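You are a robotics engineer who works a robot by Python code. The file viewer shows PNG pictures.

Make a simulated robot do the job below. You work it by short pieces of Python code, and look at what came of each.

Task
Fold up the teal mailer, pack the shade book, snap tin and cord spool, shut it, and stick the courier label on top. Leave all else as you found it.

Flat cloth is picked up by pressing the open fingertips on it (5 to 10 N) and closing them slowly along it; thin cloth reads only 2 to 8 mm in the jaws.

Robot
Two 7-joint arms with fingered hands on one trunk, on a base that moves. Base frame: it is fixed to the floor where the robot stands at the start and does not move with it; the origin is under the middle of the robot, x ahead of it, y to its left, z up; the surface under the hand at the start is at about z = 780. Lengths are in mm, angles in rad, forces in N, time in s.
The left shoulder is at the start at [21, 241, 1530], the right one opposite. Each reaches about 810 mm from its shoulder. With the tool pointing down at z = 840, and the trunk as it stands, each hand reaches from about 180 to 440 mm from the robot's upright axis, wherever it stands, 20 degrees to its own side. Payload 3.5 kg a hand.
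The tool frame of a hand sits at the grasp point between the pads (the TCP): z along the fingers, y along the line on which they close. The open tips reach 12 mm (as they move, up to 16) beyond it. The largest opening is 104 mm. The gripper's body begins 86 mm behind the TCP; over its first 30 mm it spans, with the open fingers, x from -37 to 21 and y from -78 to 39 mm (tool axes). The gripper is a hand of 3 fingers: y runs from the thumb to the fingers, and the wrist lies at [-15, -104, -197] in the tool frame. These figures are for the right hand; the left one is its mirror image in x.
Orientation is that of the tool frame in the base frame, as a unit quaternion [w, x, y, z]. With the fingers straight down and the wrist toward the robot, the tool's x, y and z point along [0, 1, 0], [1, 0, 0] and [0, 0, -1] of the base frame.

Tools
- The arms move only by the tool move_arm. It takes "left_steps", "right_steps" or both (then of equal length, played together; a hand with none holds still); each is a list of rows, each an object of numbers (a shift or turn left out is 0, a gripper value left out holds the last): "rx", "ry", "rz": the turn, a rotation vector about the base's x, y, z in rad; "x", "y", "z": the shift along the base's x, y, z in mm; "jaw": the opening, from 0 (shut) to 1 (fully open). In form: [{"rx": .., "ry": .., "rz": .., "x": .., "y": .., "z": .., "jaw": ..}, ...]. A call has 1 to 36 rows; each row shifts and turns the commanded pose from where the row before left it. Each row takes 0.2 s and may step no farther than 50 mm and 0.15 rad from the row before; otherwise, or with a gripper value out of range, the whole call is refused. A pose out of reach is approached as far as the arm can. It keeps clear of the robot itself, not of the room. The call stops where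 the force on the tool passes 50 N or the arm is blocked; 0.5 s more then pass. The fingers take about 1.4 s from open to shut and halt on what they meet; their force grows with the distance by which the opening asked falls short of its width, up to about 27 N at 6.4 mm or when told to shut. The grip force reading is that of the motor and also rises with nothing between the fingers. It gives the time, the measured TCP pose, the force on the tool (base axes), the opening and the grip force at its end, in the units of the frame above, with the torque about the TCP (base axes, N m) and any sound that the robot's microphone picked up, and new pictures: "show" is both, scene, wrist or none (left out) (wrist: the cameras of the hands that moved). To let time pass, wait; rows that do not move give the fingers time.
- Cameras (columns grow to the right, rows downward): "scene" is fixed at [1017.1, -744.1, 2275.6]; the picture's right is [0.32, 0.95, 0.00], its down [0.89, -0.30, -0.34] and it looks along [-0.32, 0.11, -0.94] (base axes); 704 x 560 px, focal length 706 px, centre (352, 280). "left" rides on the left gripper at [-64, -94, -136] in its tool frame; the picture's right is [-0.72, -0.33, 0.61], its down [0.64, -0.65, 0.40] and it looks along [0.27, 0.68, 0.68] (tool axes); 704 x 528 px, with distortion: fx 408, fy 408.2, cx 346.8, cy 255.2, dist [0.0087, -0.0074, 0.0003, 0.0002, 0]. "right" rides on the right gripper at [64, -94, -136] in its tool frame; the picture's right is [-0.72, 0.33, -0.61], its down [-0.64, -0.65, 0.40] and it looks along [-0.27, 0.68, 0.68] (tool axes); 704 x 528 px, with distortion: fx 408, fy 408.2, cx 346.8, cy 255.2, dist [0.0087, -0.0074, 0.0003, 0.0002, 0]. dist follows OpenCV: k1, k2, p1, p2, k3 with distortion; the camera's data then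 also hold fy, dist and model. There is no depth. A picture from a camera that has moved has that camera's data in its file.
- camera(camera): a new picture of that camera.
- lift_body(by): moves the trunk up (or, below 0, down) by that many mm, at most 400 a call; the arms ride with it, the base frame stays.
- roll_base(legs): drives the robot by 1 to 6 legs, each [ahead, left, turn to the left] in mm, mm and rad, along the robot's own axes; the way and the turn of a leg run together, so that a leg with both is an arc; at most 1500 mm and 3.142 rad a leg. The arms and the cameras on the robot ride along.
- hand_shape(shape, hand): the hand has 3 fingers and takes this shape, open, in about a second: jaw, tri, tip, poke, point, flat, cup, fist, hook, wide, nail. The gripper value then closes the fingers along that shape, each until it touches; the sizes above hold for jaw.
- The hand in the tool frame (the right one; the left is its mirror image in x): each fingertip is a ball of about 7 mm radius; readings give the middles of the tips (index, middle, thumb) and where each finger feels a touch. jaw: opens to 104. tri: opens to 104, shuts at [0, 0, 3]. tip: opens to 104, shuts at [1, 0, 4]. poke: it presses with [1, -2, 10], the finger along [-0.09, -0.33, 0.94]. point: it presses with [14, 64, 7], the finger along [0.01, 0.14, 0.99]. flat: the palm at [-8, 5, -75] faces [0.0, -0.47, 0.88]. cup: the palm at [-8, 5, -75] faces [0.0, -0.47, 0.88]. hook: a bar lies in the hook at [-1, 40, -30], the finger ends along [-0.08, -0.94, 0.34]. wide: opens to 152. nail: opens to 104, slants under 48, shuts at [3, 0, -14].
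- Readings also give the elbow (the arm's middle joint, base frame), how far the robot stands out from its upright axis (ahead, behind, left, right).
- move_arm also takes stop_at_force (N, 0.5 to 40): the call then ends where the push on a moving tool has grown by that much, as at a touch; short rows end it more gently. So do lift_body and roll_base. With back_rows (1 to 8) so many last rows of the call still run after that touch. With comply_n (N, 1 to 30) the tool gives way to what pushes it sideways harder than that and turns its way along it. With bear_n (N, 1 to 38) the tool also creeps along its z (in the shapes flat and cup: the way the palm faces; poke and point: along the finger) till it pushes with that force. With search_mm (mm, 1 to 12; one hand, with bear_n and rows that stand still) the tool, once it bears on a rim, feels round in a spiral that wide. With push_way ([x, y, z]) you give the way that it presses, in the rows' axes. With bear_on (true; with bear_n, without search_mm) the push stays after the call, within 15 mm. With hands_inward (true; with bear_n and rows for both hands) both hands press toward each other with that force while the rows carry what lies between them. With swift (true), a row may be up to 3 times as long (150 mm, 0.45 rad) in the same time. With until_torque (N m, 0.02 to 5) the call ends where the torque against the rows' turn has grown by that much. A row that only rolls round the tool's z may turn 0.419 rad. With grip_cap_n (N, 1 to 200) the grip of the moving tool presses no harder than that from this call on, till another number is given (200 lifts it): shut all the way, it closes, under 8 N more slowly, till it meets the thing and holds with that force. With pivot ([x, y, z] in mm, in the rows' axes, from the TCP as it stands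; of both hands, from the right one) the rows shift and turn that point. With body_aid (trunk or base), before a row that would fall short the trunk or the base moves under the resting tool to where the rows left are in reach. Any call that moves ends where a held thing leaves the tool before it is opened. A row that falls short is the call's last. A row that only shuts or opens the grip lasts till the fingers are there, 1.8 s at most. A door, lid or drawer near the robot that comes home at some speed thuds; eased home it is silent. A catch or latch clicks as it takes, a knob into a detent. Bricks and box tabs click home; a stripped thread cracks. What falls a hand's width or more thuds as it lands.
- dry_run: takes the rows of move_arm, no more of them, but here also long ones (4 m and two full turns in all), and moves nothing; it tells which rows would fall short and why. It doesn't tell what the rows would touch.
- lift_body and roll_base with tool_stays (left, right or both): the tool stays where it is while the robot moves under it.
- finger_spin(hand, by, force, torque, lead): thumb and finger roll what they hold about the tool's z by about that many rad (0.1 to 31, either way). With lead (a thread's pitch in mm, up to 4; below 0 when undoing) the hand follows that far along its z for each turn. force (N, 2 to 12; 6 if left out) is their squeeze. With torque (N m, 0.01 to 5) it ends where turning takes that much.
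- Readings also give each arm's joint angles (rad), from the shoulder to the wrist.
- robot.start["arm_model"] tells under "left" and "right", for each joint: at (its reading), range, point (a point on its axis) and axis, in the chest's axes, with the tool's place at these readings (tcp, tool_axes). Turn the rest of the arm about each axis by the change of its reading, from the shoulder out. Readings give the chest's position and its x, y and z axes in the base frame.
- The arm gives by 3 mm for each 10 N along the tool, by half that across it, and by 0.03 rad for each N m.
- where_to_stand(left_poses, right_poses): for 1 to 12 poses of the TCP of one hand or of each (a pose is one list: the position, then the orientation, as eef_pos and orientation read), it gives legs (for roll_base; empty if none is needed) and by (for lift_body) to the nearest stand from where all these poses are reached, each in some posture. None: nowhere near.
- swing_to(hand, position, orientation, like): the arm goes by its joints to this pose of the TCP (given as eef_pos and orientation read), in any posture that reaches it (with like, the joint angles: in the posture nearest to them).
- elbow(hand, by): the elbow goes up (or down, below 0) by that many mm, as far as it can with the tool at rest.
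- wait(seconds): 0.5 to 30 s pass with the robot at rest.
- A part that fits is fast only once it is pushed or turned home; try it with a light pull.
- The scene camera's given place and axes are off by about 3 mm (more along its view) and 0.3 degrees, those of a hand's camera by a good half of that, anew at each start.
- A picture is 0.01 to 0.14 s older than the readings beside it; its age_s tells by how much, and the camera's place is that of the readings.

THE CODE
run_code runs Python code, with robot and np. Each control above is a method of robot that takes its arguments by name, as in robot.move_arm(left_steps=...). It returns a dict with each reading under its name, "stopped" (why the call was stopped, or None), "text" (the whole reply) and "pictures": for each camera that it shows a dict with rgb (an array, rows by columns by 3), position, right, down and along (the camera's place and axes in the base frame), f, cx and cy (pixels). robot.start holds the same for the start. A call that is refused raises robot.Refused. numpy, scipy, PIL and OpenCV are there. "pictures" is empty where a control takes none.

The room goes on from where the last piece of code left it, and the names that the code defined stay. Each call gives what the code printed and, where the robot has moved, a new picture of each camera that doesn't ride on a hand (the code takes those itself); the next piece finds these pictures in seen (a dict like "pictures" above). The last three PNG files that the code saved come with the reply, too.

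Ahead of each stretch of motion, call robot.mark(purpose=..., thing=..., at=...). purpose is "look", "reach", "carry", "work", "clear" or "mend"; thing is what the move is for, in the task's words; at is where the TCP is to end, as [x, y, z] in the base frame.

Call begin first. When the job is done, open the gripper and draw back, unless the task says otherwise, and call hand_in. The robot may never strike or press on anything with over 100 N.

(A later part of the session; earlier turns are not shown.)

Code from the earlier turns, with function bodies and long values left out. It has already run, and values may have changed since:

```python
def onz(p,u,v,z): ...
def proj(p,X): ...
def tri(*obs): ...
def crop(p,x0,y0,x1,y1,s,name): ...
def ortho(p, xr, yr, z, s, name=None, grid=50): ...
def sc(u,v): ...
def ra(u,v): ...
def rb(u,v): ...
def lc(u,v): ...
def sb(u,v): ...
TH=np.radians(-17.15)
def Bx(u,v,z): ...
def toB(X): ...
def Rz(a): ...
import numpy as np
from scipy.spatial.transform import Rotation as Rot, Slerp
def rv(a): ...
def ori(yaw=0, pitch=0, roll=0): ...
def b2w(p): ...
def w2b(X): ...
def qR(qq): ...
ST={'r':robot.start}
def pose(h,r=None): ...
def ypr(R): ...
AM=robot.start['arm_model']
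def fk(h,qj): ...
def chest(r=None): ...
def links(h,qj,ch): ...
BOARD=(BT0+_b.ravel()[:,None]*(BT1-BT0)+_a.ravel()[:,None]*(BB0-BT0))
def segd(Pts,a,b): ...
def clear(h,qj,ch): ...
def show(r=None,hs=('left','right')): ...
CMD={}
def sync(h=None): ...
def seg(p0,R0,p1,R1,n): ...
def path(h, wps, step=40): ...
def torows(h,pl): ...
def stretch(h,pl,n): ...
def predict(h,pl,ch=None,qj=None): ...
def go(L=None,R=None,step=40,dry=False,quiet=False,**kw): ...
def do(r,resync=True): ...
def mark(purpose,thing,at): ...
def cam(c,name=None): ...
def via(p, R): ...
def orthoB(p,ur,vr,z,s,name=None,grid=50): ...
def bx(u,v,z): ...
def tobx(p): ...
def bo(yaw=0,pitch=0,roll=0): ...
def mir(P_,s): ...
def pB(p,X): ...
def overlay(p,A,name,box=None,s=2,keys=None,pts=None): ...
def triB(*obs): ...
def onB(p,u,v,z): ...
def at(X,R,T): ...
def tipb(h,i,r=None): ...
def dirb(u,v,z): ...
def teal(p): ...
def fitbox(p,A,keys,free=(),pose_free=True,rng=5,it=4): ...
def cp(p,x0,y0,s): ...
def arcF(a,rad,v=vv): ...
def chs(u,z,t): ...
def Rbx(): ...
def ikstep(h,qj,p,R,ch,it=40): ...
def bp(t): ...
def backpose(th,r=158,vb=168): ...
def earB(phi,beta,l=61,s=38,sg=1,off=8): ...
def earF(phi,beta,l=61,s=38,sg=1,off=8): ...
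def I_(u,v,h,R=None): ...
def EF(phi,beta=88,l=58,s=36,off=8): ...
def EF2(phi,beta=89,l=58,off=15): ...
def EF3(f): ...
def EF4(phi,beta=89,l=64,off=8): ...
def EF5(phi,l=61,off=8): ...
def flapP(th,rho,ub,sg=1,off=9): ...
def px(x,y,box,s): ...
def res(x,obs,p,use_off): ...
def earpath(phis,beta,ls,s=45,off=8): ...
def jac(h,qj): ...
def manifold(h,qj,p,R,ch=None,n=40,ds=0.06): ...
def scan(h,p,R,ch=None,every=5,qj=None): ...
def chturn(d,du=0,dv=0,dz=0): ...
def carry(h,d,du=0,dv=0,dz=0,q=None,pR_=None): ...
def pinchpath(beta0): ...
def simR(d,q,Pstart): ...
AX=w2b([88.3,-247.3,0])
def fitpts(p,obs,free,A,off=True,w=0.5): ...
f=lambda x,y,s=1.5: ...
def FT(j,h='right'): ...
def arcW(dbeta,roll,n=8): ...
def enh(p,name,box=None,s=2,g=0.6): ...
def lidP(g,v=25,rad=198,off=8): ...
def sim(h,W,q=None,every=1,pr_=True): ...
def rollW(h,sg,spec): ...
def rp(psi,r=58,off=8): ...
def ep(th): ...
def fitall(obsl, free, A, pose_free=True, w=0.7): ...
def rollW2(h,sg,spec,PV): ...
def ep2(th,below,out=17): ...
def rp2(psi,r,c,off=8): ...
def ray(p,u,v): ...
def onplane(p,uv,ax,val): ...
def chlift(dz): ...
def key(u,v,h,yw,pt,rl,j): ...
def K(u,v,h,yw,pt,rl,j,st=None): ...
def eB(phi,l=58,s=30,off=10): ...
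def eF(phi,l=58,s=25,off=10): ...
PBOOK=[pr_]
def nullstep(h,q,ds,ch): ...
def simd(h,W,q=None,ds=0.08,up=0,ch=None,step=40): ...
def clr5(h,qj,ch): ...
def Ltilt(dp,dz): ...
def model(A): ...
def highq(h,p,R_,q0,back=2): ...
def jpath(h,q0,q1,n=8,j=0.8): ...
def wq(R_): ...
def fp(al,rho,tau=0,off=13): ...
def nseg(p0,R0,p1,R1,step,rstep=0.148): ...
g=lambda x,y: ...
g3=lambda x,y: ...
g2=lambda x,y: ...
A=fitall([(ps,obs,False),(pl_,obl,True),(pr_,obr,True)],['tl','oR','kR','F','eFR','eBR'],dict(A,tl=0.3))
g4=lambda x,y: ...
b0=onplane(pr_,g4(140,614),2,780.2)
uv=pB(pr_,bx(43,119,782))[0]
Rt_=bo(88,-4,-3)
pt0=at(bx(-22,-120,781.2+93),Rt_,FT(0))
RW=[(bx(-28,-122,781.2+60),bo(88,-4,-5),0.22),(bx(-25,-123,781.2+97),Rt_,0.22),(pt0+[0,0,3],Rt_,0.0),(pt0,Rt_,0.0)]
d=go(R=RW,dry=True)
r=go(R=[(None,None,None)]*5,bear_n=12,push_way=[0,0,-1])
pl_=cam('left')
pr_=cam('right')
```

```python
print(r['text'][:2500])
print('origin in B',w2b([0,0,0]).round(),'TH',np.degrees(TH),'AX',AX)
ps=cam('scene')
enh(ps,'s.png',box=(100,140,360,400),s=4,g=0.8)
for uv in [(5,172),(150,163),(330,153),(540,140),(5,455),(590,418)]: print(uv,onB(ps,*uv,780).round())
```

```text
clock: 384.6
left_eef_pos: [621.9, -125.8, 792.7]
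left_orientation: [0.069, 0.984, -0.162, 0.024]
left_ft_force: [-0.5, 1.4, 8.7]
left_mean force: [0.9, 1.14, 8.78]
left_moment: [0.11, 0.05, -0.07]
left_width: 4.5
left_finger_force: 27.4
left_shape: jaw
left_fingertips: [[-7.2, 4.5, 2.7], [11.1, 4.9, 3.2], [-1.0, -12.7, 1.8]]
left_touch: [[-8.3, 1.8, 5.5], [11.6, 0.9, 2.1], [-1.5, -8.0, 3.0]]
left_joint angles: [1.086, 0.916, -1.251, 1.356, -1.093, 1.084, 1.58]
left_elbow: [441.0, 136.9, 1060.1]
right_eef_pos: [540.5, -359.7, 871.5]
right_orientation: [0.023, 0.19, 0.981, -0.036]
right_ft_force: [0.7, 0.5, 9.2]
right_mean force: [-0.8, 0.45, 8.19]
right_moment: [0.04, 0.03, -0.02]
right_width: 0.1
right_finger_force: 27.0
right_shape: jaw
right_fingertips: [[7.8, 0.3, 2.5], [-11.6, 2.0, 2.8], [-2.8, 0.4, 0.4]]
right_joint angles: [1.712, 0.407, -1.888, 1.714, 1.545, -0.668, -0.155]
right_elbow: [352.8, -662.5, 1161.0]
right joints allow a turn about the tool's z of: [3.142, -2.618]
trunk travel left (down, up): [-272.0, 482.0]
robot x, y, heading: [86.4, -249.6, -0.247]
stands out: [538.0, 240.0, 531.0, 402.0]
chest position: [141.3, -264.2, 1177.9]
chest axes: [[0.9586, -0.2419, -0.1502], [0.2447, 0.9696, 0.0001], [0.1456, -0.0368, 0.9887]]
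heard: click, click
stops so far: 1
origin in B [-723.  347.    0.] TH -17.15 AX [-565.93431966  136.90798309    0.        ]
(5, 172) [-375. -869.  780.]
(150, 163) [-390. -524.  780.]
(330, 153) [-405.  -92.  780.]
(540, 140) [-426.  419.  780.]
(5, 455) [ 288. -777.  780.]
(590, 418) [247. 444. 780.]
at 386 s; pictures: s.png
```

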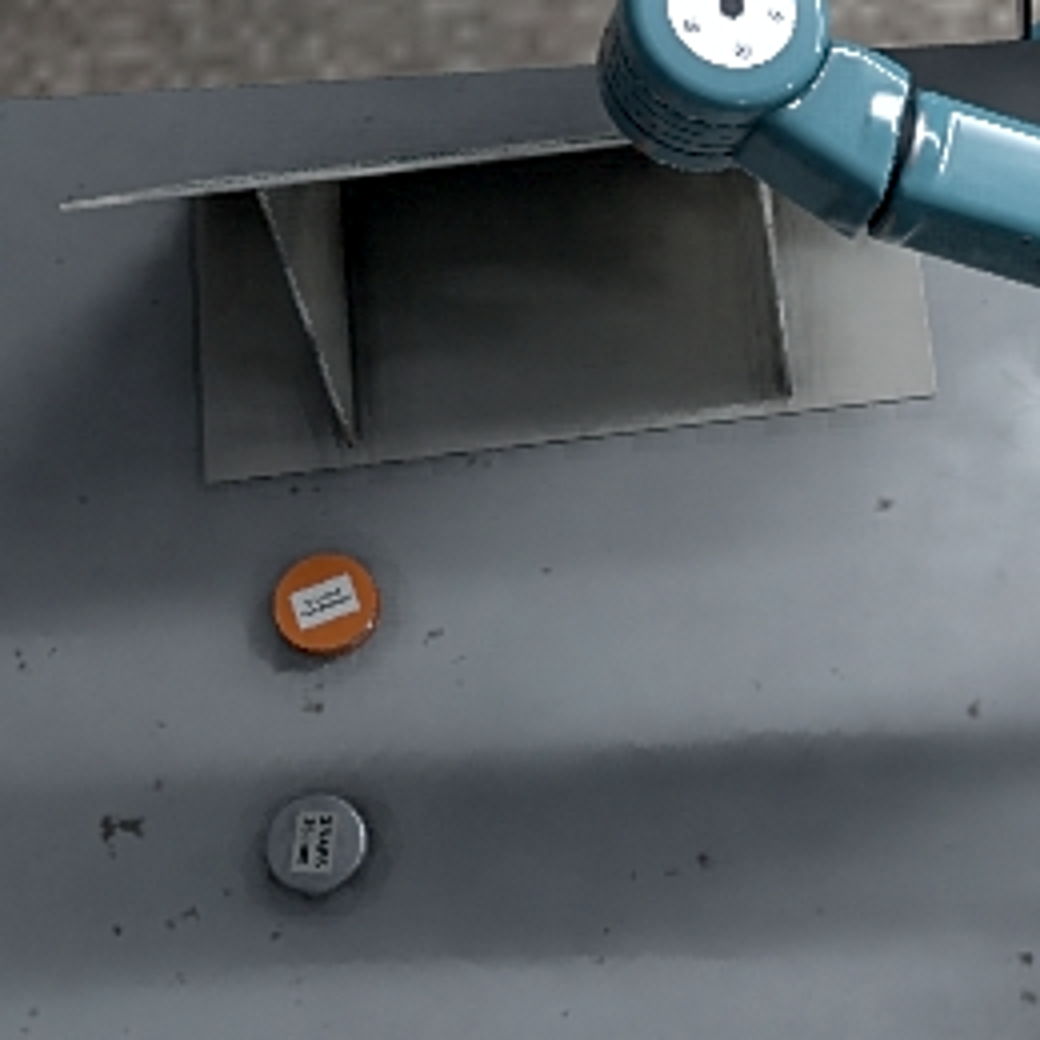

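```python
import itertools,time
def _tri(a,b,c,n=10):
    return np.array([a+(b-a)*i/n+(c-a)*j/n for i in range(n+1) for j in range(n+1-i)])
g5=lambda x,y:px(x,y,(100,140),4)
print('plate',onB(ps,*g5(207,482),783).round(),onB(ps,*g5(937,392),783).round(),'rib feet',onB(ps,*g5(352,445),783).round(),onB(ps,*g5(790,398),783).round())
RIBS=np.vstack([_tri(onB(ps,*g5(352,445),783),np.array([-345,-445,783.]),np.array([-190,-428,1035.])),_tri(onB(ps,*g5(790,398),783),np.array([-360,-180,783.]),np.array([-215,-168,1035.]))])
BOARD0=BOARD.copy() if 'BOARD0' not in globals() else BOARD0
BOARD=np.vstack([BOARD0,RIBS])
TIN=np.array([84,-423,795.]);SPO=np.array([-52,-424,795.])
def chstand(v,hd,dz,du=0):
    c,A_=chlift(dz);Rt=Rz(np.radians(hd));ax=np.array([-567+0.04*(137-v)+du,v,0]);return (ax+Rt@(c-AX),Rt@A_)
SEED={'right':np.array([1.9,0.1,-2.3,1.2,0.7,-1.0,2.0])}
SEED['left']=SEED['right']*np.array([1,1,1,1,-1,-1,1])
print(np.array(AM['left']['range']).round(2).tolist())
WRo={'right':np.array([-15,-104,-197.]),'left':np.array([15,-104,-197.])}
def shoulder(h,ch): return links(h,SEED[h],ch)['sh']
L0_=links('right',SEED['right'],chest());L1,L2=np.linalg.norm(L0_['sh']-L0_['el']),np.linalg.norm(L0_['el']-L0_['wr']);print(L1,L2)
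BS=BOARD[::2]
def geo(h,ch,p,R_,angs=(35,60,90)):
    sh=shoulder(h,ch);wr=p+R_@WRo[h];d=np.linalg.norm(wr-sh)
    if d>560: return None
    e=(wr-sh)/d;a=(L1**2-L2**2+d*d)/(2*d);rad=np.sqrt(max(L1**2-a*a,0));up=np.array([0,0,1.])-e*e[2];up/=np.linalg.norm(up);out=np.cross(e,up)*(1 if h=='right' else -1)
    sx=1 if h=='right' else -1;cam_=p+R_@np.array([64*sx,-94,-136]);pa=p+R_@np.array([-8*sx,-20,-100]);base=min(segd(BS,wr,pa)-40,segd(BS,pa,p)-30,segd(BS,wr,cam_)-22);o=[]
    for an in angs:
        el=sh+a*e+rad*(np.cos(np.radians(an))*up+np.sin(np.radians(an))*out);o.append(round(min(base,segd(BS,sh,el)-50,segd(BS,el,wr)-45)))
    return o,round(d)
t0=time.time()
for h,T,n in (('left',TIN,'tin'),('left',SPO,'spool'),('right',TIN,'tin'),('right',SPO,'spool')):
    print(h,n)
    for v in (-200,-350,-450,-550,-700,-850):
        best=None
        for hd,dz in itertools.product((-15,0,15),(0,100)):
            ch=chstand(v,hd,dz)
            for yw,pt in itertools.product((-90,-60,-30,0,30,60,90),(-12,0,12)):
                g_=geo(h,ch,T,ori(yw,pt),angs=(50,))
                if g_ and (best is None or g_[0][0]>best[0]): best=(g_[0][0],g_[1],hd,dz,yw,pt)
        print('   v',v,best)
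print(time.time()-t0)
```

```text
plate [-137. -503.  783.] [-181.  -87.  783.] rib feet [-158. -422.  783.] [-180. -172.  783.]
[[-1.15, 2.97], [-0.4, 2.57], [-2.57, 2.57], [0.03, 2.51], [-2.86, 2.86], [-2.01, 2.01], [-3.0, 3.0]]
302.96873819322866 279.8500680938799
left tin
   v -200 None
   v -350 (71, 515, -15, 0, -30, 0)
   v -450 (95, 559, -15, 100, -30, -12)
   v -550 (104, 538, -15, 100, -30, -12)
   v -700 (96, 532, -15, 100, 60, -12)
   v -850 (71, 552, -15, 100, 60, -12)
left spool
   v -200 (52, 549, -15, 0, -90, 0)
   v -350 (76, 467, -15, 0, -90, 0)
   v -450 (76, 434, -15, 0, -90, 0)
   v -550 (73, 482, -15, 100, -90, 0)
   v -700 (61, 481, -15, 100, -90, -12)
   v -850 (36, 534, -15, 100, -90, -12)
right tin
   v -200 (100, 530, 15, 100, -60, -12)
   v -350 (127, 475, 15, 0, 60, 12)
   v -450 (145, 546, 15, 0, 90, 12)
   v -550 (142, 531, 15, 0, 60, 0)
   v -700 None
   v -850 None
right spool
   v -200 (69, 453, 15, 0, 90, 12)
   v -350 (76, 532, -15, 0, 90, 12)
   v -450 (76, 544, -15, 0, 90, 12)
   v -550 (76, 523, 0, 0, 90, 0)
   v -700 (76, 548, 15, 0, 90, 0)
   v -850 None
2.229949951171875
at 386 s; pictures: none, as the robot has not moved
```

```python
res_=[]
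for v,hd,dz in itertools.product((-300,-350,-400,-450,-500,-550),(-10,0,10),(0,60,120,180)):
    ch=chstand(v,hd,dz);b=[]
    for h,T,angs in (('right',TIN,(45,80,115)),('left',SPO,(40,60,80))):
        best=None
        for yw,pt in itertools.product((-90,-70,-45,-20,0,20,45,70,90),(-10,0,10)):
            g_=geo(h,ch,T,ori(yw,pt),angs=angs)
            if g_ and (best is None or min(g_[0])>best[0]): best=(min(g_[0]),g_[0],g_[1],yw,pt)
        b.append(best)
    if all(b): res_.append((min(b[0][0],b[1][0]),v,hd,dz,b))
res_.sort(key=lambda x:-x[0])
for x in res_[:14]: print(x)
print([x for x in res_ if x[2]==0][:5])
```

```text
(33, -400, -10, 0, [(66, [66, 76, 75], 552, 45, 10), (33, [40, 40, 33], 454, -70, -10)])
(32, -350, -10, 0, [(60, [60, 68, 65], 545, 45, 10), (32, [40, 40, 32], 477, -70, -10)])
(32, -450, -10, 0, [(35, [35, 46, 48], 548, 20, 10), (32, [40, 40, 32], 434, -70, -10)])
(30, -450, 0, 60, [(83, [83, 89, 84], 554, 45, 10), (30, [63, 52, 30], 525, -90, -10)])
(29, -300, -10, 0, [(49, [49, 56, 52], 543, 45, 10), (29, [40, 40, 29], 505, -70, -10)])
(28, -400, 0, 60, [(78, [81, 84, 78], 543, 45, 10), (28, [56, 47, 28], 543, -90, -10)])
(27, -500, 0, 60, [(43, [43, 50, 49], 559, 20, 10), (27, [65, 52, 27], 512, -90, -10)])
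(22, -350, 0, 60, [(67, [75, 76, 67], 537, 45, 10), (22, [40, 36, 22], 545, -70, -10)])
(22, -400, 0, 0, [(105, [105, 112, 106], 555, 70, 10), (22, [40, 40, 22], 494, -70, -10)])
(21, -450, 0, 0, [(97, [97, 107, 106], 522, 45, 10), (21, [65, 52, 21], 496, -90, -10)])
(19, -350, 0, 0, [(91, [93, 98, 91], 551, 70, 10), (19, [40, 40, 19], 517, -70, -10)])
(18, -500, 0, 0, [(98, [98, 109, 109], 538, 45, 10), (18, [65, 50, 18], 482, -90, -10)])
(17, -350, -10, 60, [(17, [19, 20, 17], 551, 20, 10), (52, [72, 70, 52], 526, -90, -10)])
(15, -550, 0, 0, [(96, [96, 106, 107], 558, 45, 10), (15, [41, 35, 15], 479, 90, -10)])
[(30, -450, 0, 60, [(83, [83, 89, 84], 554, 45, 10), (30, [63, 52, 30], 525, -90, -10)]), (28, -400, 0, 60, [(78, [81, 84, 78], 543, 45, 10), (28, [56, 47, 28], 543, -90, -10)]), (27, -500, 0, 60, [(43, [43, 50, 49], 559, 20, 10), (27, [65, 52, 27], 512, -90, -10)]), (22, -350, 0, 60, [(67, [75, 76, 67], 537, 45, 10), (22, [40, 36, 22], 545, -70, -10)]), (22, -400, 0, 0, [(105, [105, 112, 106], 555, 70, 10), (22, [40, 40, 22], 494, -70, -10)])]
at 386 s; pictures: none, as the robot has not moved
```

```python
enh(ps,'s.png',box=(375,165,465,235),s=11,g=0.9)
pb=PBOOK[0];enh(pb,'r.png',box=(180,290,480,528),s=3.5,g=0.9)
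def P7(p,R_): return [float(x) for x in b2w(p)]+wq(R_)
for h in ('left','right'):
    w=robot.where_to_stand(**{h+'_poses':[P7([-262,110,792],ori(3)),P7([-262,110,900],ori(3)),P7([-72,250,900],ori(-2)),P7([-72,250,795],ori(-2))]});print(h,w['text'])
```

```text
left legs: [[-75.0, 0.0, 0.0]]
by: 0.0
right legs: [[-150.0, 150.0, 0.0]]
by: -100.0
at 386 s; pictures: scene, s.png, r.png
```

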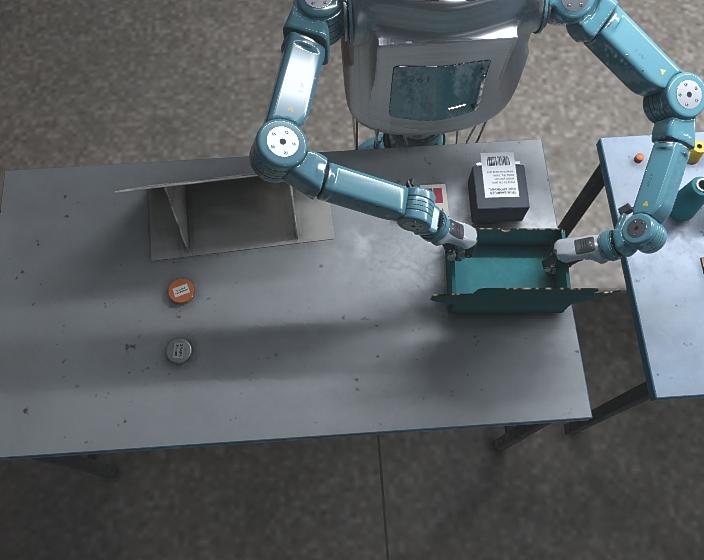

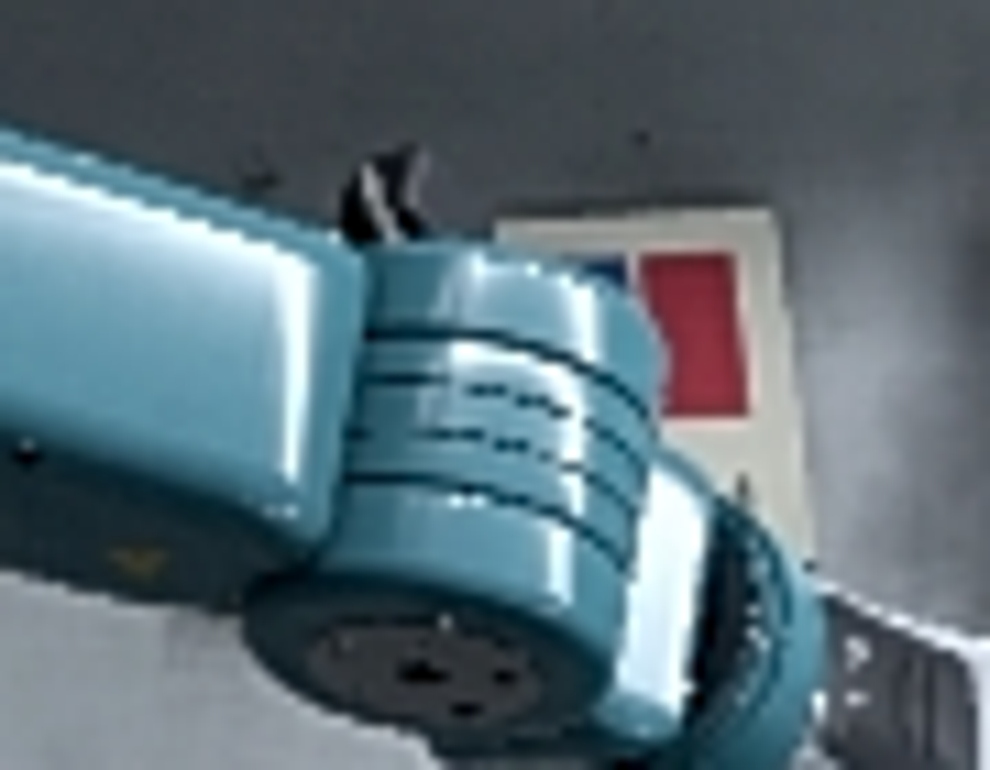

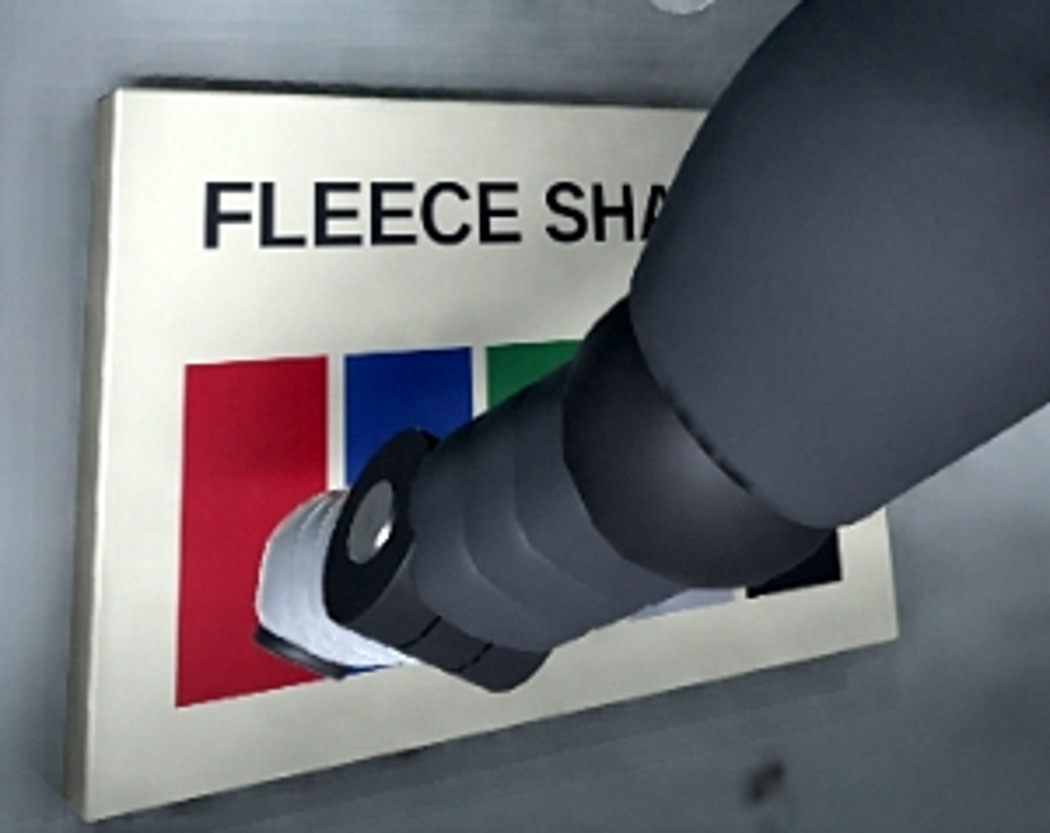

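```python
g6=lambda x,y:px(x,y,(180,290),3.5)
for z in (789,791,793):
    Cn=[onB(pb,*g6(*xy),z) for xy in ((117,89),(88,821),(900,636))];print(z,np.round(Cn,1).tolist(),np.linalg.norm(Cn[0]-Cn[1]).round(1),np.linalg.norm(Cn[2]-Cn[1]).round(1))
print('bottom',onB(pb,*g6(99,98),780).round(1),onB(pb,*g6(64,800),780).round(1))
g7=lambda x,y:px(x,y,(375,165),11)
print('scene near-left top',onB(ps,*g7(776,207),791).round(1), triB((ps,*g7(776,207)),(pb,*g6(88,821))) if False else '')
```

```text
789 [[-225.4, 177.2, 789.0], [-309.4, 173.6, 789.0], [-304.2, 45.2, 789.0]] 84.1 128.5
791 [[-225.7, 177.7, 791.0], [-308.9, 174.1, 791.0], [-303.8, 47.1, 791.0]] 83.2 127.2
793 [[-226.1, 178.2, 793.0], [-308.4, 174.7, 793.0], [-303.3, 49.0, 793.0]] 82.3 125.8
bottom [-225.2  177.2  780. ] [-309.1  174.1  780. ]
scene near-left top [-309.   178.1  791. ] 
at 386 s; pictures: none, as the robot has not moved
```

```python
BK=np.array([-265,112.5,0]);sync()
pL,RL=CMD['left'];pR,RR=CMD['right']
LW=[(pL+[0,0,2],RL,0.3),(pL+[0,0,50],RL,0.32),(pL+[-5,-5,98],ori(-86,4,2),0.5),([-170,260,930],ori(-45,2,0),1.0),([-262,125,885],ori(0,1,0),1.0),(BK+[0,0,835],ori(2.4,0.7),1.0),(BK+[0,0,793],ori(2.4,0.7),1.0)]
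d=go(L=LW,dry=True)
for dz in (60,120):
    ch=chlift(dz);print(dz,ch[0].round())
```

```text
left pred clr [513, 513, 513, 510, 502, 469, 436, 403, 370, 337, 311, 264, 216, 175, 150, 158, 154, 137, 123, 111] maxerr 261 elbow [-710.  230. 1010.] q [-0.84 -0.4  -0.8   2.51 -2.86  1.25  3.  ] sh-wr 235
20 rows; left hand would fall short: row 12, 13, 14, 15, 16, 17, 18 (row 12: joint 5, 7 at its end (1 is at the shoulder); short by 25.0 mm and 0.105 rad; the last pose is in reach with the trunk moved by 100.0 mm; with body_aid the robot looks for a place from which the rows are in reach)
left fingertips at the last pose, as now bent (base frame): [[370.0, -368.0, 786.0], [375.0, -350.0, 786.0], [355.0, -357.0, 787.0]]
60 [-516.  136. 1238.]
120 [-522.  136. 1298.]
at 386 s; pictures: scene
```

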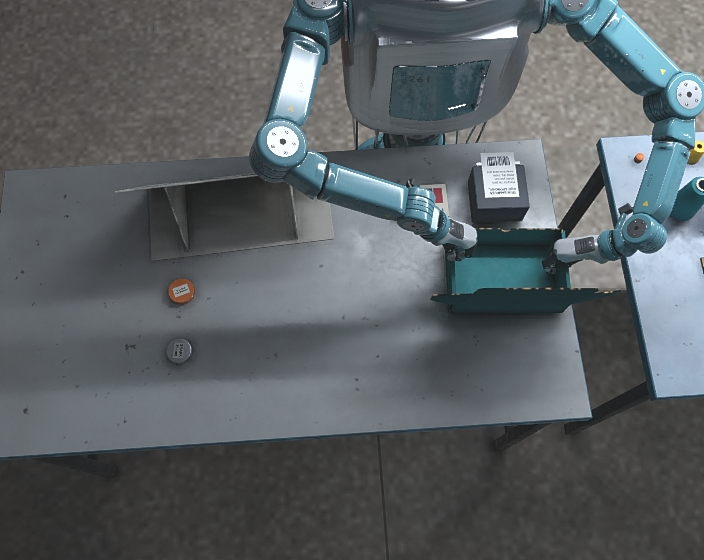

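```python
print('start q',np.round(robot.start['left_joint angles'],2),np.round(robot.start['right_joint angles'],2))
def iksols(h,p,R_,ch,n=60,seed=0):
    rg=np.array(AM[h]['range']);rs=np.random.RandomState(seed);out=[]
    for k in range(n):
        q=rg[:,0]+(rg[:,1]-rg[:,0])*rs.uniform(0.15,0.85,7);q,e=ikstep(h,q,p,R_,ch,it=60)
        t,Rt,_,_=fk(h,q)
        if e<1 and Rot.from_matrix(ch[1]@Rt@R_.T).magnitude()<0.01: out.append(q)
    return out
def margin(h,q): rg=np.array(AM[h]['range']);return np.minimum(q-rg[:,0],rg[:,1]-q).min()
ch=chlift(110)
for n,p,R_ in (('pick',BK+[0,0,793],ori(2.4,0.7)),('place',np.array([-72,255,795.]),ori(-2,0.7))):
    print(n);S=iksols('left',p,R_,ch);S.sort(key=lambda q:(np.sign(q[5]),links('left',q,ch)['el'][2]))
    for q in S[::3]: print('  ',q.round(2),'el',links('left',q,ch)['el'].round(),'m',round(margin('left',q),2))
```

```text
start q [ 0.11  0.04 -1.16  1.74 -0.48 -1.48  1.15] [-0.27  0.54  0.21  1.7   0.65 -0.87 -0.14]
pick
   [ 0.13  0.07 -1.16  1.75 -0.55 -1.43  1.17] el [-496.  374.  983.] m 0.48
   [-0.22 -0.16 -0.8   1.75 -0.79 -1.14  0.81] el [-584.  306. 1000.] m 0.24
   [-0.24 -0.18 -0.77  1.75 -0.81 -1.12  0.78] el [-590.  299. 1003.] m 0.22
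   [-0.39 -0.35 -0.61  1.75 -0.9  -0.94  0.6 ] el [-617.  252. 1030.] m 0.05
   [-0.42 -0.4  -0.57  1.75 -0.92 -0.89  0.55] el [-622.  239. 1039.] m 0.0
   [-0.42 -0.4  -0.57  1.75 -0.92 -0.89  0.55] el [-622.  239. 1039.] m 0.0
   [-0.42 -0.4  -0.57  1.75 -0.92 -0.89  0.55] el [-622.  239. 1039.] m 0.0
   [ 1.09 -0.04 -2.19  1.75  0.29 -1.58  2.21] el [-270.  355. 1107.] m 0.37
   [ 0.39  0.15 -1.44  1.75  2.79  1.55 -1.71] el [-426.  398.  997.] m 0.07
   [-0.42 -0.4  -0.57  1.75  2.22  0.89 -2.59] el [-622.  239. 1039.] m 0.0
   [ 1.09 -0.03 -2.18  1.75 -2.86  1.58 -0.94] el [-271.  357. 1105.] m 0.0
place
   [ 0.22 -0.11 -0.27  1.53 -0.21 -1.02  0.22] el [-451.  338.  992.] m 0.29
   [ 0.2  -0.17 -0.21  1.53 -0.24 -1.01  0.15] el [-454.  323.  994.] m 0.23
   [ 0.2  -0.21 -0.16  1.53 -0.25 -1.    0.1 ] el [-455.  312.  996.] m 0.19
   [ 0.18 -0.33 -0.04  1.53 -0.3  -0.96 -0.05] el [-458.  281. 1004.] m 0.07
   [ 0.18 -0.38  0.02  1.53 -0.31 -0.95 -0.11] el [-458.  269. 1008.] m 0.02
   [ 0.18 -0.4   0.05  1.53 -0.32 -0.94 -0.14] el [-457.  263. 1011.] m 0.0
   [ 0.18 -0.4   0.05  1.53 -0.32 -0.94 -0.14] el [-457.  263. 1011.] m 0.0
   [ 0.18 -0.4   0.05  1.53 -0.32 -0.94 -0.14] el [-457.  263. 1011.] m 0.0
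   [ 0.48  0.3  -0.87  1.53  0.01 -1.08  0.83] el [-391.  453. 1019.] m 0.71
   [ 0.93  0.46 -1.55  1.53  0.21 -1.03  1.38] el [-312.  497. 1095.] m 0.86
   [ 0.18 -0.4   0.05  1.53  2.82  0.94  3.  ] el [-457.  263. 1011.] m 0.0
at 386 s; pictures: none, as the robot has not moved
```

```python
sync();pL,RL=CMD['left'];pR,RR=CMD['right']
mark('clear','teal mailer',pL+[0,0,112])
r=go(L=[(pL+[0,0,3],RL,0.28),(pL+[0,0,6],RL,0.28)],R=[(pR+[0,0,5],RR,0.1),(pR+[0,0,10],RR,0.2)],grip_cap_n=27,quiet=True)
r=do(robot.lift_body(by=110))
print(chest()[0].round(),r['trunk travel left (down, up)'])
```

```text
t 389.6 stopped: None {}
L [-94.1 410.3 903.6] ypr [-91.1   7.4   4. ] F [-0.5  0.8  0.4] w 30.5 gf 0.1 jaw el [-353.  586. 1159.] clr 505
   tips [[-101.6, 388.1, 901.8], [-83.0, 388.1, 903.2], [-93.2, 431.9, 897.6]] q [1.01, 0.82, -1.18, 1.19, -1.13, 1.17, 1.54]
R [-102.6  161.3  985. ] ypr [85.5 -3.9 -3.3] F [-0.3  0.1 -0.2] w 21.2 gf 0.1 jaw el [-234. -178. 1177.] clr 85
   tips [[-107.0, 179.6, 979.3], [-90.5, 176.9, 979.9], [-104.7, 143.2, 982.8]] q [1.23, 0.39, -1.33, 1.6, 1.32, -1.08, -0.34]
   extra {'stops so far': 1}
[-539.  136. 1288.] [-382.0, 372.0]
at 390 s; pictures: scene
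```

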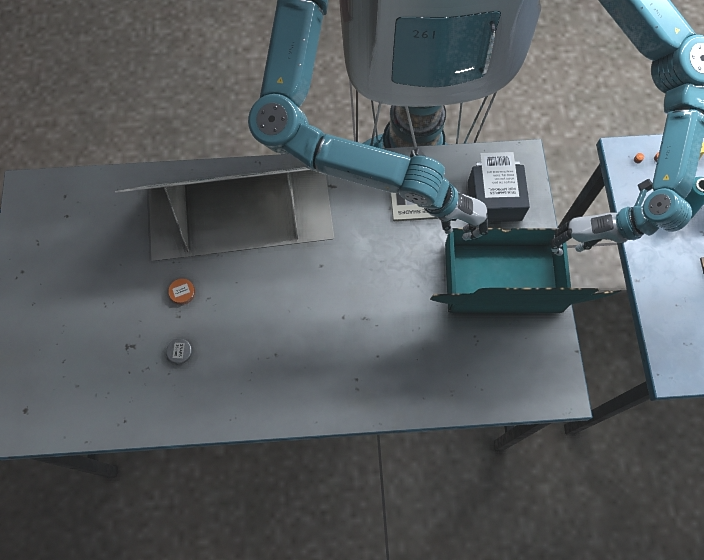

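```python
ps=seen['scene'];A.update(tl=0,oR=90,kR=90,lid=-10,B=88);A=fitbox(ps,A,['B','lid','dR','dL','tuck'],free=['lid','dL','dR'],rng=4)
overlay(ps,A,'s.png',box=(400,190,640,330),s=5,keys=['B','F','lid','dR','dL','tuck','oR','oL'])
print(np.degrees(np.arcsin(-chest()[1][2,0])))
pR,RR=CMD['right']
RWc=[(pR+[0,-10,60],ori(78,-2,-2),0.5),(np.array([-100,60,1130.]),ori(60,2,0),0.8),(np.array([-110,-70,1150.]),ori(45,5,0),0.8)]
simd('right',RWc,ds=0.05);d=go(R=RWc,dry=True)
def jpathB(h,q0,q1,n=10,ch=None):
    ch=ch or chest()
    for t in np.linspace(0,1,n+1):
        q=np.array(q0)*(1-t)+np.array(q1)*t;Lk=links(h,q,ch);tt,Rt,_,_=fk(h,q)
        print(round(t,2),'tcp',Lk['tcp'].round(),'cam',Lk['cam'].round(),'wr',Lk['wr'].round(),'el',Lk['el'].round(),'clr',round(clear(h,q,ch)))
pB1=BK+[0,0,900];RBk=ori(2.4,0.7)
qL=np.array(ST['r']['left_joint angles'])
for seed in ([0.4,0.15,-1.44,1.75,-0.35,-1.55,1.4],):
    q1,e=ikstep('left',seed,pB1,RBk,chest(),it=80);print(q1.round(2),e);jpathB('left',qL,q1)
```

```text
numpy/_core/fromnumeric.py:3860: RuntimeWarning: Mean of empty slice.
  return _methods._mean(a, axis=axis, dtype=dtype,
numpy/_core/_methods.py:144: RuntimeWarning: invalid value encountered in scalar divide
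  ret = ret.dtype.type(ret / rcount)
fit [-71.1 287.6] -2.2 {'lid': np.float64(-10.0), 'dL': np.float64(9.6), 'dR': np.float64(1.2)} n 0 rms nan
4.117379830293285
clr,elz,wr_u,err [(91, 1184, -111, 0), (98, 1190, -115, 0), (101, 1191, -122, 0), (105, 1193, -129, 0), (111, 1196, -136, 0), (117, 1200, -143, 0), (123, 1197, -153, 0), (134, 1195, -164, 0), (131, 1196, -175, 0), (125, 1200, -185, 0)] [ 0.95  1.03 -0.53  2.13  1.38 -1.37  0.15]
right pred clr [97, 109, 119, 129, 141, 153, 161, 144, 131, 125] maxerr 0 elbow [-362. -368. 1257.] q [ 1.3   1.2  -0.99  2.13  1.48 -1.14  0.18] sh-wr 331
10 rows; every row is in reach
right fingertips at the last pose, as now bent (base frame): [[476.0, -565.0, 1148.0], [483.0, -580.0, 1148.0], [447.0, -587.0, 1146.0]]
[ 0.46  0.1  -1.35  2.03 -0.25 -1.86  1.26] 0.002113706003265637
0.0 tcp [-93. 410. 904.] cam [-163.  522. 1023.] wr [ -88.  538. 1087.] el [-353.  588. 1162.] clr 505
0.1 tcp [-64. 326. 903.] cam [-159.  447.  991.] wr [ -97.  480. 1062.] el [-349.  571. 1143.] clr 438
0.2 tcp [-44. 254. 913.] cam [-163.  372.  971.] wr [-113.  424. 1041.] el [-347.  554. 1123.] clr 379
0.3 tcp [-34. 196. 928.] cam [-173.  301.  963.] wr [-136.  370. 1026.] el [-348.  535. 1104.] clr 333
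0.4 tcp [-31. 156. 941.] cam [-187.  237.  964.] wr [-164.  319. 1018.] el [-351.  515. 1086.] clr 298
0.5 tcp [-38. 130. 947.] cam [-206.  182.  971.] wr [-197.  272. 1016.] el [-357.  495. 1069.] clr 258
0.6 tcp [-56. 115. 942.] cam [-228.  137.  982.] wr [-232.  230. 1020.] el [-364.  474. 1053.] clr 210
0.7 tcp [-88. 107. 930.] cam [-254.  101.  994.] wr [-268.  194. 1031.] el [-374.  453. 1039.] clr 173
0.8 tcp [-135.  104.  915.] cam [-284.   75. 1006.] wr [-304.  164. 1048.] el [-385.  431. 1027.] clr 150
0.9 tcp [-195.  106.  903.] cam [-319.   56. 1019.] wr [-339.  140. 1070.] el [-398.  408. 1016.] clr 145
1.0 tcp [-265.  112.  900.] cam [-358.   45. 1035.] wr [-372.  123. 1096.] el [-412.  386. 1008.] clr 158
at 390 s; pictures: scene, s.png
```

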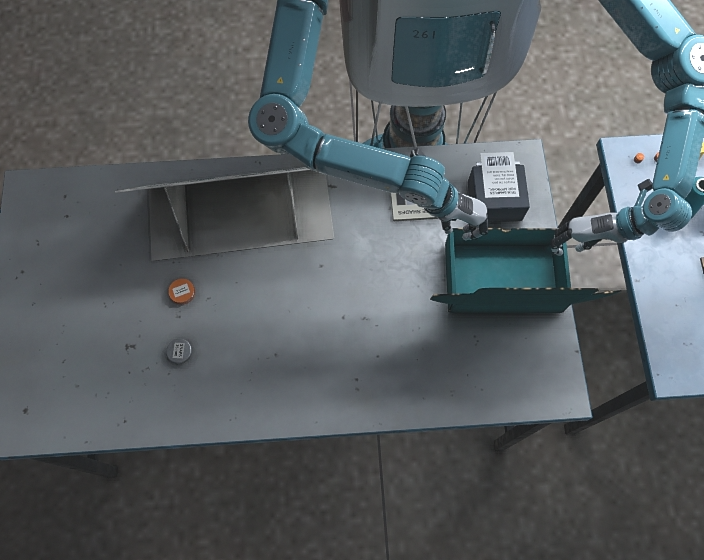

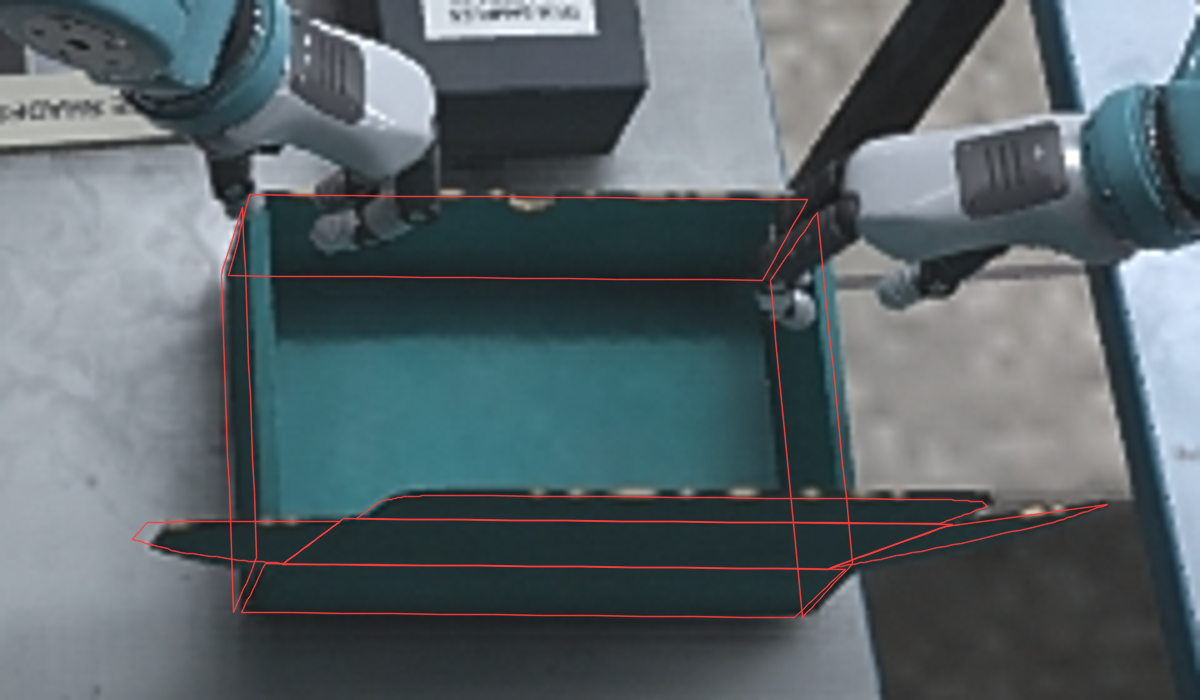

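```python
pL,RL=CMD['left']
LWc=[(np.array([-130,375,935.]),ori(-85,4,2),0.6),(np.array([-195,300,945.]),ori(-75,2,0),1.0)]
qe=simd('left',LWc,ds=0.02);jpathB('left',qe,q1)
d=go(L=LWc,R=RWc,dry=True)
# distance between the hands along the way
PL_=stretch('left',path('left',LWc),10);PR_=path('right',RWc)
print([round(min(np.linalg.norm((a[0]+a[1]@x)-(b[0]+b[1]@y)) for x in (np.zeros(3),np.array([-64,-94,-136.]),np.array([0,60,-30.])) for y in (np.zeros(3),np.array([64,-94,-136.]),np.array([0,60,-30.])))) for a,b in zip(PL_,PR_)])
```

```text
clr,elz,wr_u,err [(480, 1170, -111, 0), (457, 1178, -132, 0), (427, 1179, -158, 0), (399, 1179, -184, 0), (370, 1176, -209, 0)] [ 0.97  0.99 -1.27  2.03 -1.72  0.85  2.66]
0.0 tcp [-195.  300.  945.] cam [-282.  379. 1078.] wr [-209.  411. 1139.] el [-390.  621. 1176.] clr 370
0.1 tcp [-197.  213.  972.] cam [-287.  332. 1067.] wr [-217.  380. 1120.] el [-380.  604. 1155.] clr 282
0.2 tcp [-192.  148. 1011.] cam [-293.  284. 1063.] wr [-227.  348. 1104.] el [-373.  585. 1133.] clr 214
0.3 tcp [-178.  106. 1049.] cam [-296.  237. 1066.] wr [-240.  317. 1091.] el [-369.  564. 1112.] clr 173
0.4 tcp [-157.   85. 1074.] cam [-296.  194. 1072.] wr [-256.  286. 1081.] el [-368.  542. 1092.] clr 161
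0.5 tcp [-134.   80. 1078.] cam [-294.  157. 1077.] wr [-273.  255. 1074.] el [-369.  518. 1073.] clr 166
0.6 tcp [-119.   84. 1059.] cam [-291.  126. 1078.] wr [-292.  226. 1071.] el [-374.  493. 1056.] clr 174
0.7 tcp [-122.   91. 1021.] cam [-292.   99. 1071.] wr [-312.  198. 1072.] el [-380.  467. 1040.] clr 180
0.8 tcp [-148.   98.  973.] cam [-301.   77. 1059.] wr [-332.  171. 1076.] el [-389.  441. 1027.] clr 165
0.9 tcp [-197.  105.  929.] cam [-323.   58. 1045.] wr [-353.  146. 1084.] el [-400.  413. 1016.] clr 154
1.0 tcp [-265.  112.  900.] cam [-358.   45. 1035.] wr [-372.  123. 1096.] el [-412.  386. 1008.] clr 158
left pred clr [493, 480, 469, 457, 442, 428, 413, 399, 384, 370] maxerr 0 elbow [-386.  623. 1185.] q [ 1.03  1.   -1.35  2.03 -1.7   0.82  2.67] sh-wr 356
right pred clr [97, 109, 119, 129, 141, 153, 161, 144, 131, 125] maxerr 0 elbow [-362. -368. 1257.] q [ 1.3   1.2  -0.99  2.13  1.48 -1.14  0.18] sh-wr 331
10 rows; every row is in reach
left fingertips at the last pose, as now bent (base frame): [[484.0, -223.0, 943.0], [502.0, -224.0, 943.0], [492.0, -179.0, 943.0]]
right fingertips at the last pose, as now bent (base frame): [[476.0, -565.0, 1148.0], [483.0, -580.0, 1148.0], [447.0, -587.0, 1146.0]]
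[159, 173, 196, 220, 246, 273, 294, 315, 338, 360]
at 390 s; pictures: scene
```

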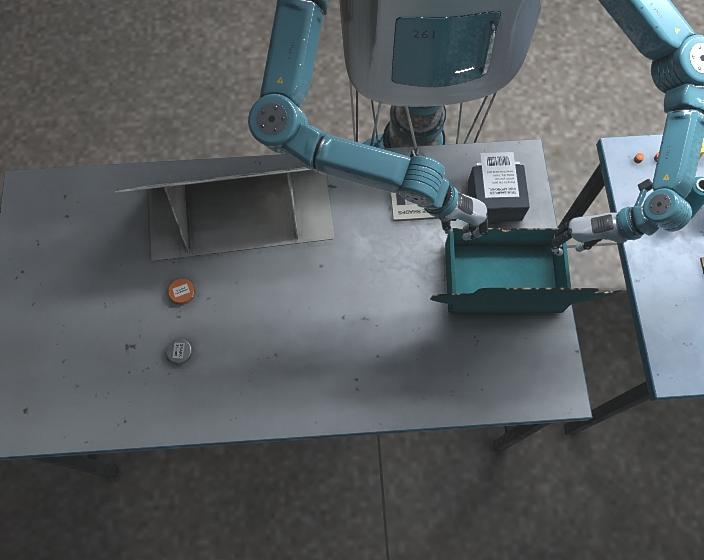

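```python
def swingeval(h,q0,q1,ch=None):
    ch=ch or chest();Pt=np.array([links(h,np.array(q0)*(1-t)+np.array(q1)*t,ch)['tcp'] for t in np.linspace(0,1,21)]);d=Pt[-1]-Pt[0]
    s=np.clip((Pt-Pt[0])@d/(d@d),0,1);return Pt,np.linalg.norm(Pt-Pt[0]-s[:,None]*d,axis=1).max()
for P_,yw in (([-150,370,925.],-92),([-165,340,925.],-95),([-175,320,930.],-90)):
    LWc=[(np.array(P_),ori(yw,4,2),1.0)];qe=simd('left',LWc,ds=0.02);Pt,dev=swingeval('left',qe,q1);print(P_,yw,'dev',round(dev),'max u',Pt[Pt[:,0].argmax()].round(),'min z',Pt[:,2].min().round())
RWc[-1]=(np.array([-110,-115,1155.]),ori(45,5,0),0.8)
```

```text
clr,elz,wr_u,err [(476, 1168, -113, 0), (449, 1174, -137, 0)] [ 0.99  0.95 -1.21  1.61 -1.27  1.06  1.86]
[-150, 370, 925.0] -92 dev 192 max u [-81. 110. 997.] min z 900.0
clr,elz,wr_u,err [(475, 1164, -108, 0), (446, 1167, -127, 0), (417, 1168, -146, 0)] [ 0.98  0.92 -1.23  1.69 -1.33  1.05  1.92]
[-165, 340, 925.0] -95 dev 196 max u [ -94.   91. 1008.] min z 900.0
clr,elz,wr_u,err [(477, 1164, -109, 0), (449, 1166, -128, 0), (422, 1168, -147, 0), (395, 1168, -166, 0)] [ 0.96  0.93 -1.24  1.8  -1.42  0.96  2.11]
[-175, 320, 930.0] -90 dev 199 max u [-103.   88. 1026.] min z 900.0
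at 390 s; pictures: none, as the robot has not moved
```

```python
LWc=[(np.array([-150,370,925.]),ori(-92,4,2),1.0)]
d=go(L=LWc,R=RWc,dry=True)
if 'every row is in reach' in d['text'] and 'short' not in d['text']:
    mark('reach','shade book',pB1)
    r=go(L=LWc,R=RWc)
    Pt,dev=swingeval('left',r['left_joint angles'],q1);print(dev,Pt[::4].round())
    try:
        r=robot.swing_to(hand='left',position=[float(x) for x in b2w(pB1)],orientation=wq(RBk),like=[float(x) for x in q1]);ST['r']=r;sync('left');show(r)
    except robot.Refused as e: print('refused',e)
    pl_=cam('left')
    BKc=[BK+Rz(np.radians(2.4))@np.array([a,b,0])+[0,0,789.5] for a,b in ((42,64.3),(42,-64.3),(-42,-64.3),(-42,64.3))]
    overlay(pl_,None,'l.png',s=1.5,pts=BKc)
```

```text
left pred clr [500, 494, 489, 484, 479, 474, 469, 464, 459, 454, 449] maxerr 0 elbow [-379.  615. 1177.] q [ 1.01  0.95 -1.24  1.61 -1.26  1.05  1.86] sh-wr 444
right pred clr [97, 109, 119, 129, 141, 153, 160, 142, 130, 125, 125] maxerr 0 elbow [-392. -383. 1266.] q [ 1.28  1.31 -0.95  2.08  1.61 -1.11  0.01] sh-wr 343
11 rows; every row is in reach
left fingertips at the last pose, as now bent (base frame): [[542.0, -167.0, 923.0], [559.0, -173.0, 924.0], [563.0, -127.0, 921.0]]
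right fingertips at the last pose, as now bent (base frame): [[463.0, -608.0, 1153.0], [470.0, -624.0, 1153.0], [434.0, -630.0, 1151.0]]
t 392.3 stopped: None {}
L [-148.3  369.8  925.9] ypr [-92.3   3.9   1.8] F [-0.8  0.2  0.8] w 103.9 gf 0.0 jaw el [-376.  613. 1172.] clr 449
   tips [[-156.4, 311.9, 926.0], [-139.8, 310.2, 926.0], [-145.8, 429.3, 919.5]] q [1.01, 0.94, -1.24, 1.6, -1.26, 1.06, 1.86]
R [-111.5 -114.1 1154.4] ypr [45.1  5.   0.3] F [-0.3  0.6 -0.5] w 84.1 gf 0.1 jaw el [-392. -381. 1261.] clr 124
   tips [[-81.1, -75.0, 1154.1], [-69.7, -87.1, 1154.7], [-146.0, -150.0, 1146.9]] q [1.22, 1.31, -0.89, 2.08, 1.61, -1.12, 0.01]
   extra {"left joints allow a turn about the tool's z of": [5.411, -0.698], "right joints allow a turn about the tool's z of": [2.793, -2.967], 'stops so far': 1}
191.53293878507765 [[-149.  370.  927.]
 [-111.  211.  956.]
 [ -87.  126.  994.]
 [ -87.  102.  986.]
 [-145.  103.  937.]
 [-266.  113.  901.]]
refused it found no way there; nothing moved
at 392 s; pictures: scene, l.png
```

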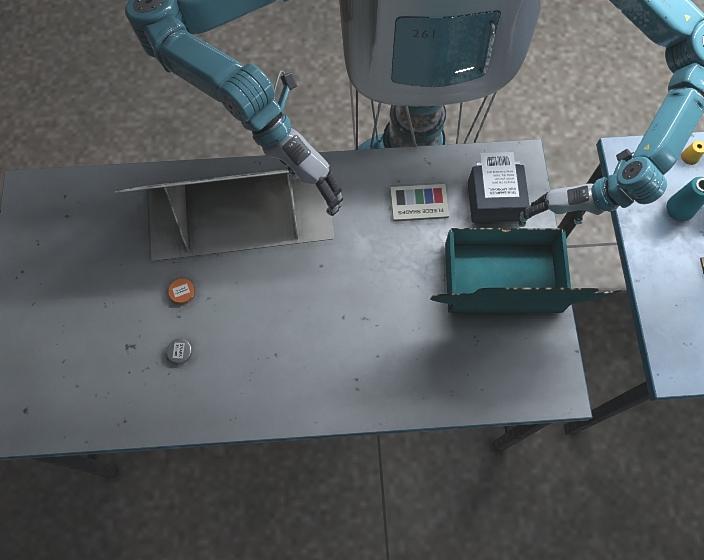

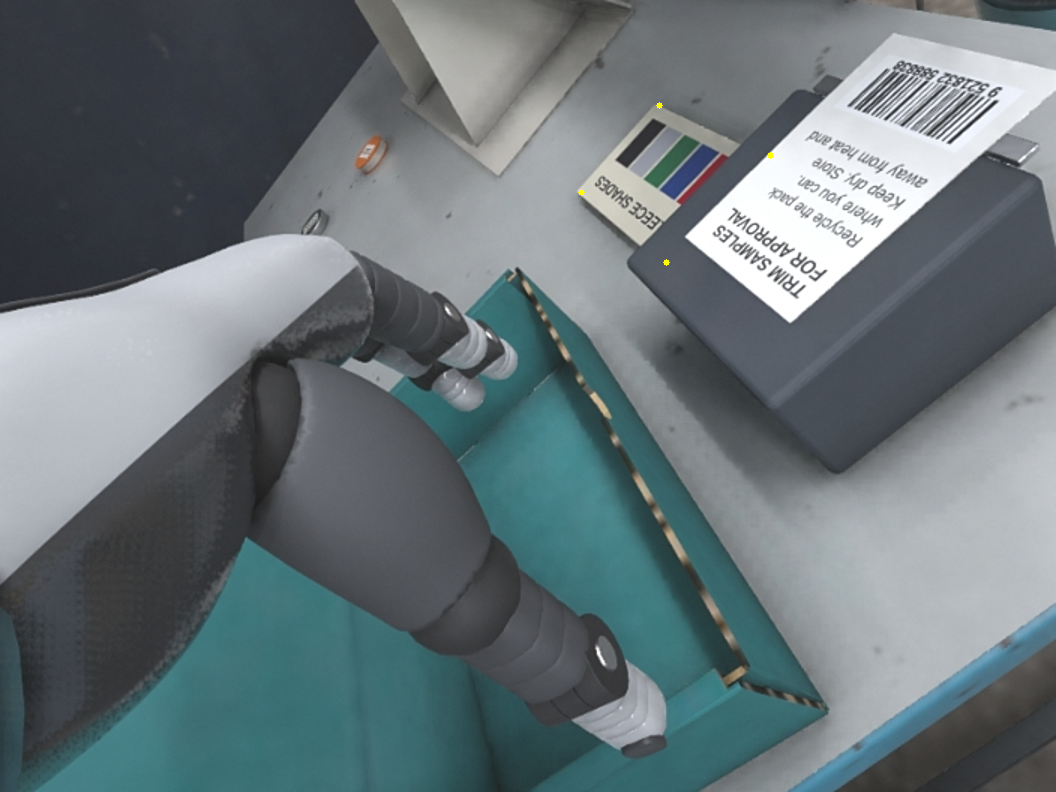

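```python
PLAB=[pl_]
def reach(h,p,R_):
    pl=[(np.array(p,float),R_,None)];t=robot.dry_run(**{h+'_steps':torows(h,pl)})['text'].split('\n')[0];return t
for z in (793,830,860,900):
    print(z,reach('left',BK+[0,0,z],RBk))
    print('   ',robot.where_to_stand(left_poses=[P7(BK+[0,0,z],RBk)])['text'].replace('\n',' '))
```

```text
793 every row is in reach
    legs: [] by: 0.0
830 every row is in reach
    legs: [] by: 0.0
860 left hand would fall short: row 1 (row 1: joint 5, 7 at its end (1 is at the shoulder); short by 124.0 mm and 0.698 rad; the last pose is in reach with the trunk moved by 50.0 mm; with body_aid the robot looks for a place from which the rows are in reach)
    legs: [] by: 100.0
900 left hand would fall short: row 1 (row 1: joint 5, 7 at its end (1 is at the shoulder); short by 121.0 mm and 0.698 rad; the last pose is in reach with the trunk moved by 50.0 mm; with body_aid the robot looks for a place from which the rows are in reach)
    legs: [] by: 100.0
at 392 s; pictures: scene
```

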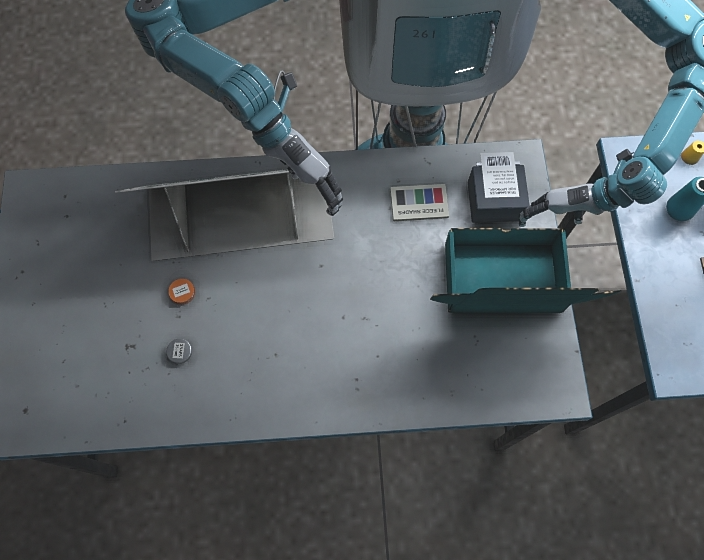

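```python
qL=np.array(ST['r']['left_joint angles'])
for P_,yw,pt in (([-245,112,850],0,0),([-235,112,860],-3,2),([-225,112,870],-5,4),([-265,112.5,830],2.4,0.7)):
    P_=np.array(P_,float);R_=ori(yw,pt);q1,e=ikstep('left',[0.5,0.2,-1.44,1.75,-0.35,-1.55,1.4],P_,R_,chest(),it=80);Pt,dev=swingeval('left',qL,q1)
    print(P_,q1.round(2),'dev',round(dev),Pt[::4].round().tolist(),robot.where_to_stand(left_poses=[P7(P_,R_)])['text'].replace('\n',' '))
```

```text
[-245.  112.  850.] [ 0.49  0.14 -1.38  1.86 -0.19 -1.65  1.32] dev 180 [[-149.0, 370.0, 927.0], [-111.0, 224.0, 946.0], [-83.0, 143.0, 968.0], [-79.0, 113.0, 950.0], [-130.0, 108.0, 894.0], [-245.0, 112.0, 850.0]] legs: [] by: 0.0
[-235.  112.  860.] [ 0.52  0.16 -1.39  1.89 -0.18 -1.62  1.28] dev 175 [[-149.0, 370.0, 927.0], [-111.0, 225.0, 949.0], [-83.0, 143.0, 974.0], [-78.0, 113.0, 959.0], [-126.0, 107.0, 905.0], [-235.0, 112.0, 860.0]] legs: [] by: 0.0
[-225.  112.  870.] [ 0.55  0.18 -1.39  1.91 -0.18 -1.6   1.26] dev 171 [[-149.0, 370.0, 927.0], [-111.0, 225.0, 951.0], [-83.0, 143.0, 979.0], [-76.0, 113.0, 967.0], [-120.0, 107.0, 916.0], [-225.0, 112.0, 870.0]] legs: [] by: 0.0
[-265.   112.5  830. ] [ 0.43  0.14 -1.43  1.83 -0.27 -1.64  1.39] dev 175 [[-149.0, 370.0, 927.0], [-117.0, 227.0, 936.0], [-94.0, 143.0, 948.0], [-95.0, 112.0, 926.0], [-150.0, 107.0, 871.0], [-265.0, 112.0, 830.0]] legs: [] by: 0.0
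at 392 s; pictures: scene
```

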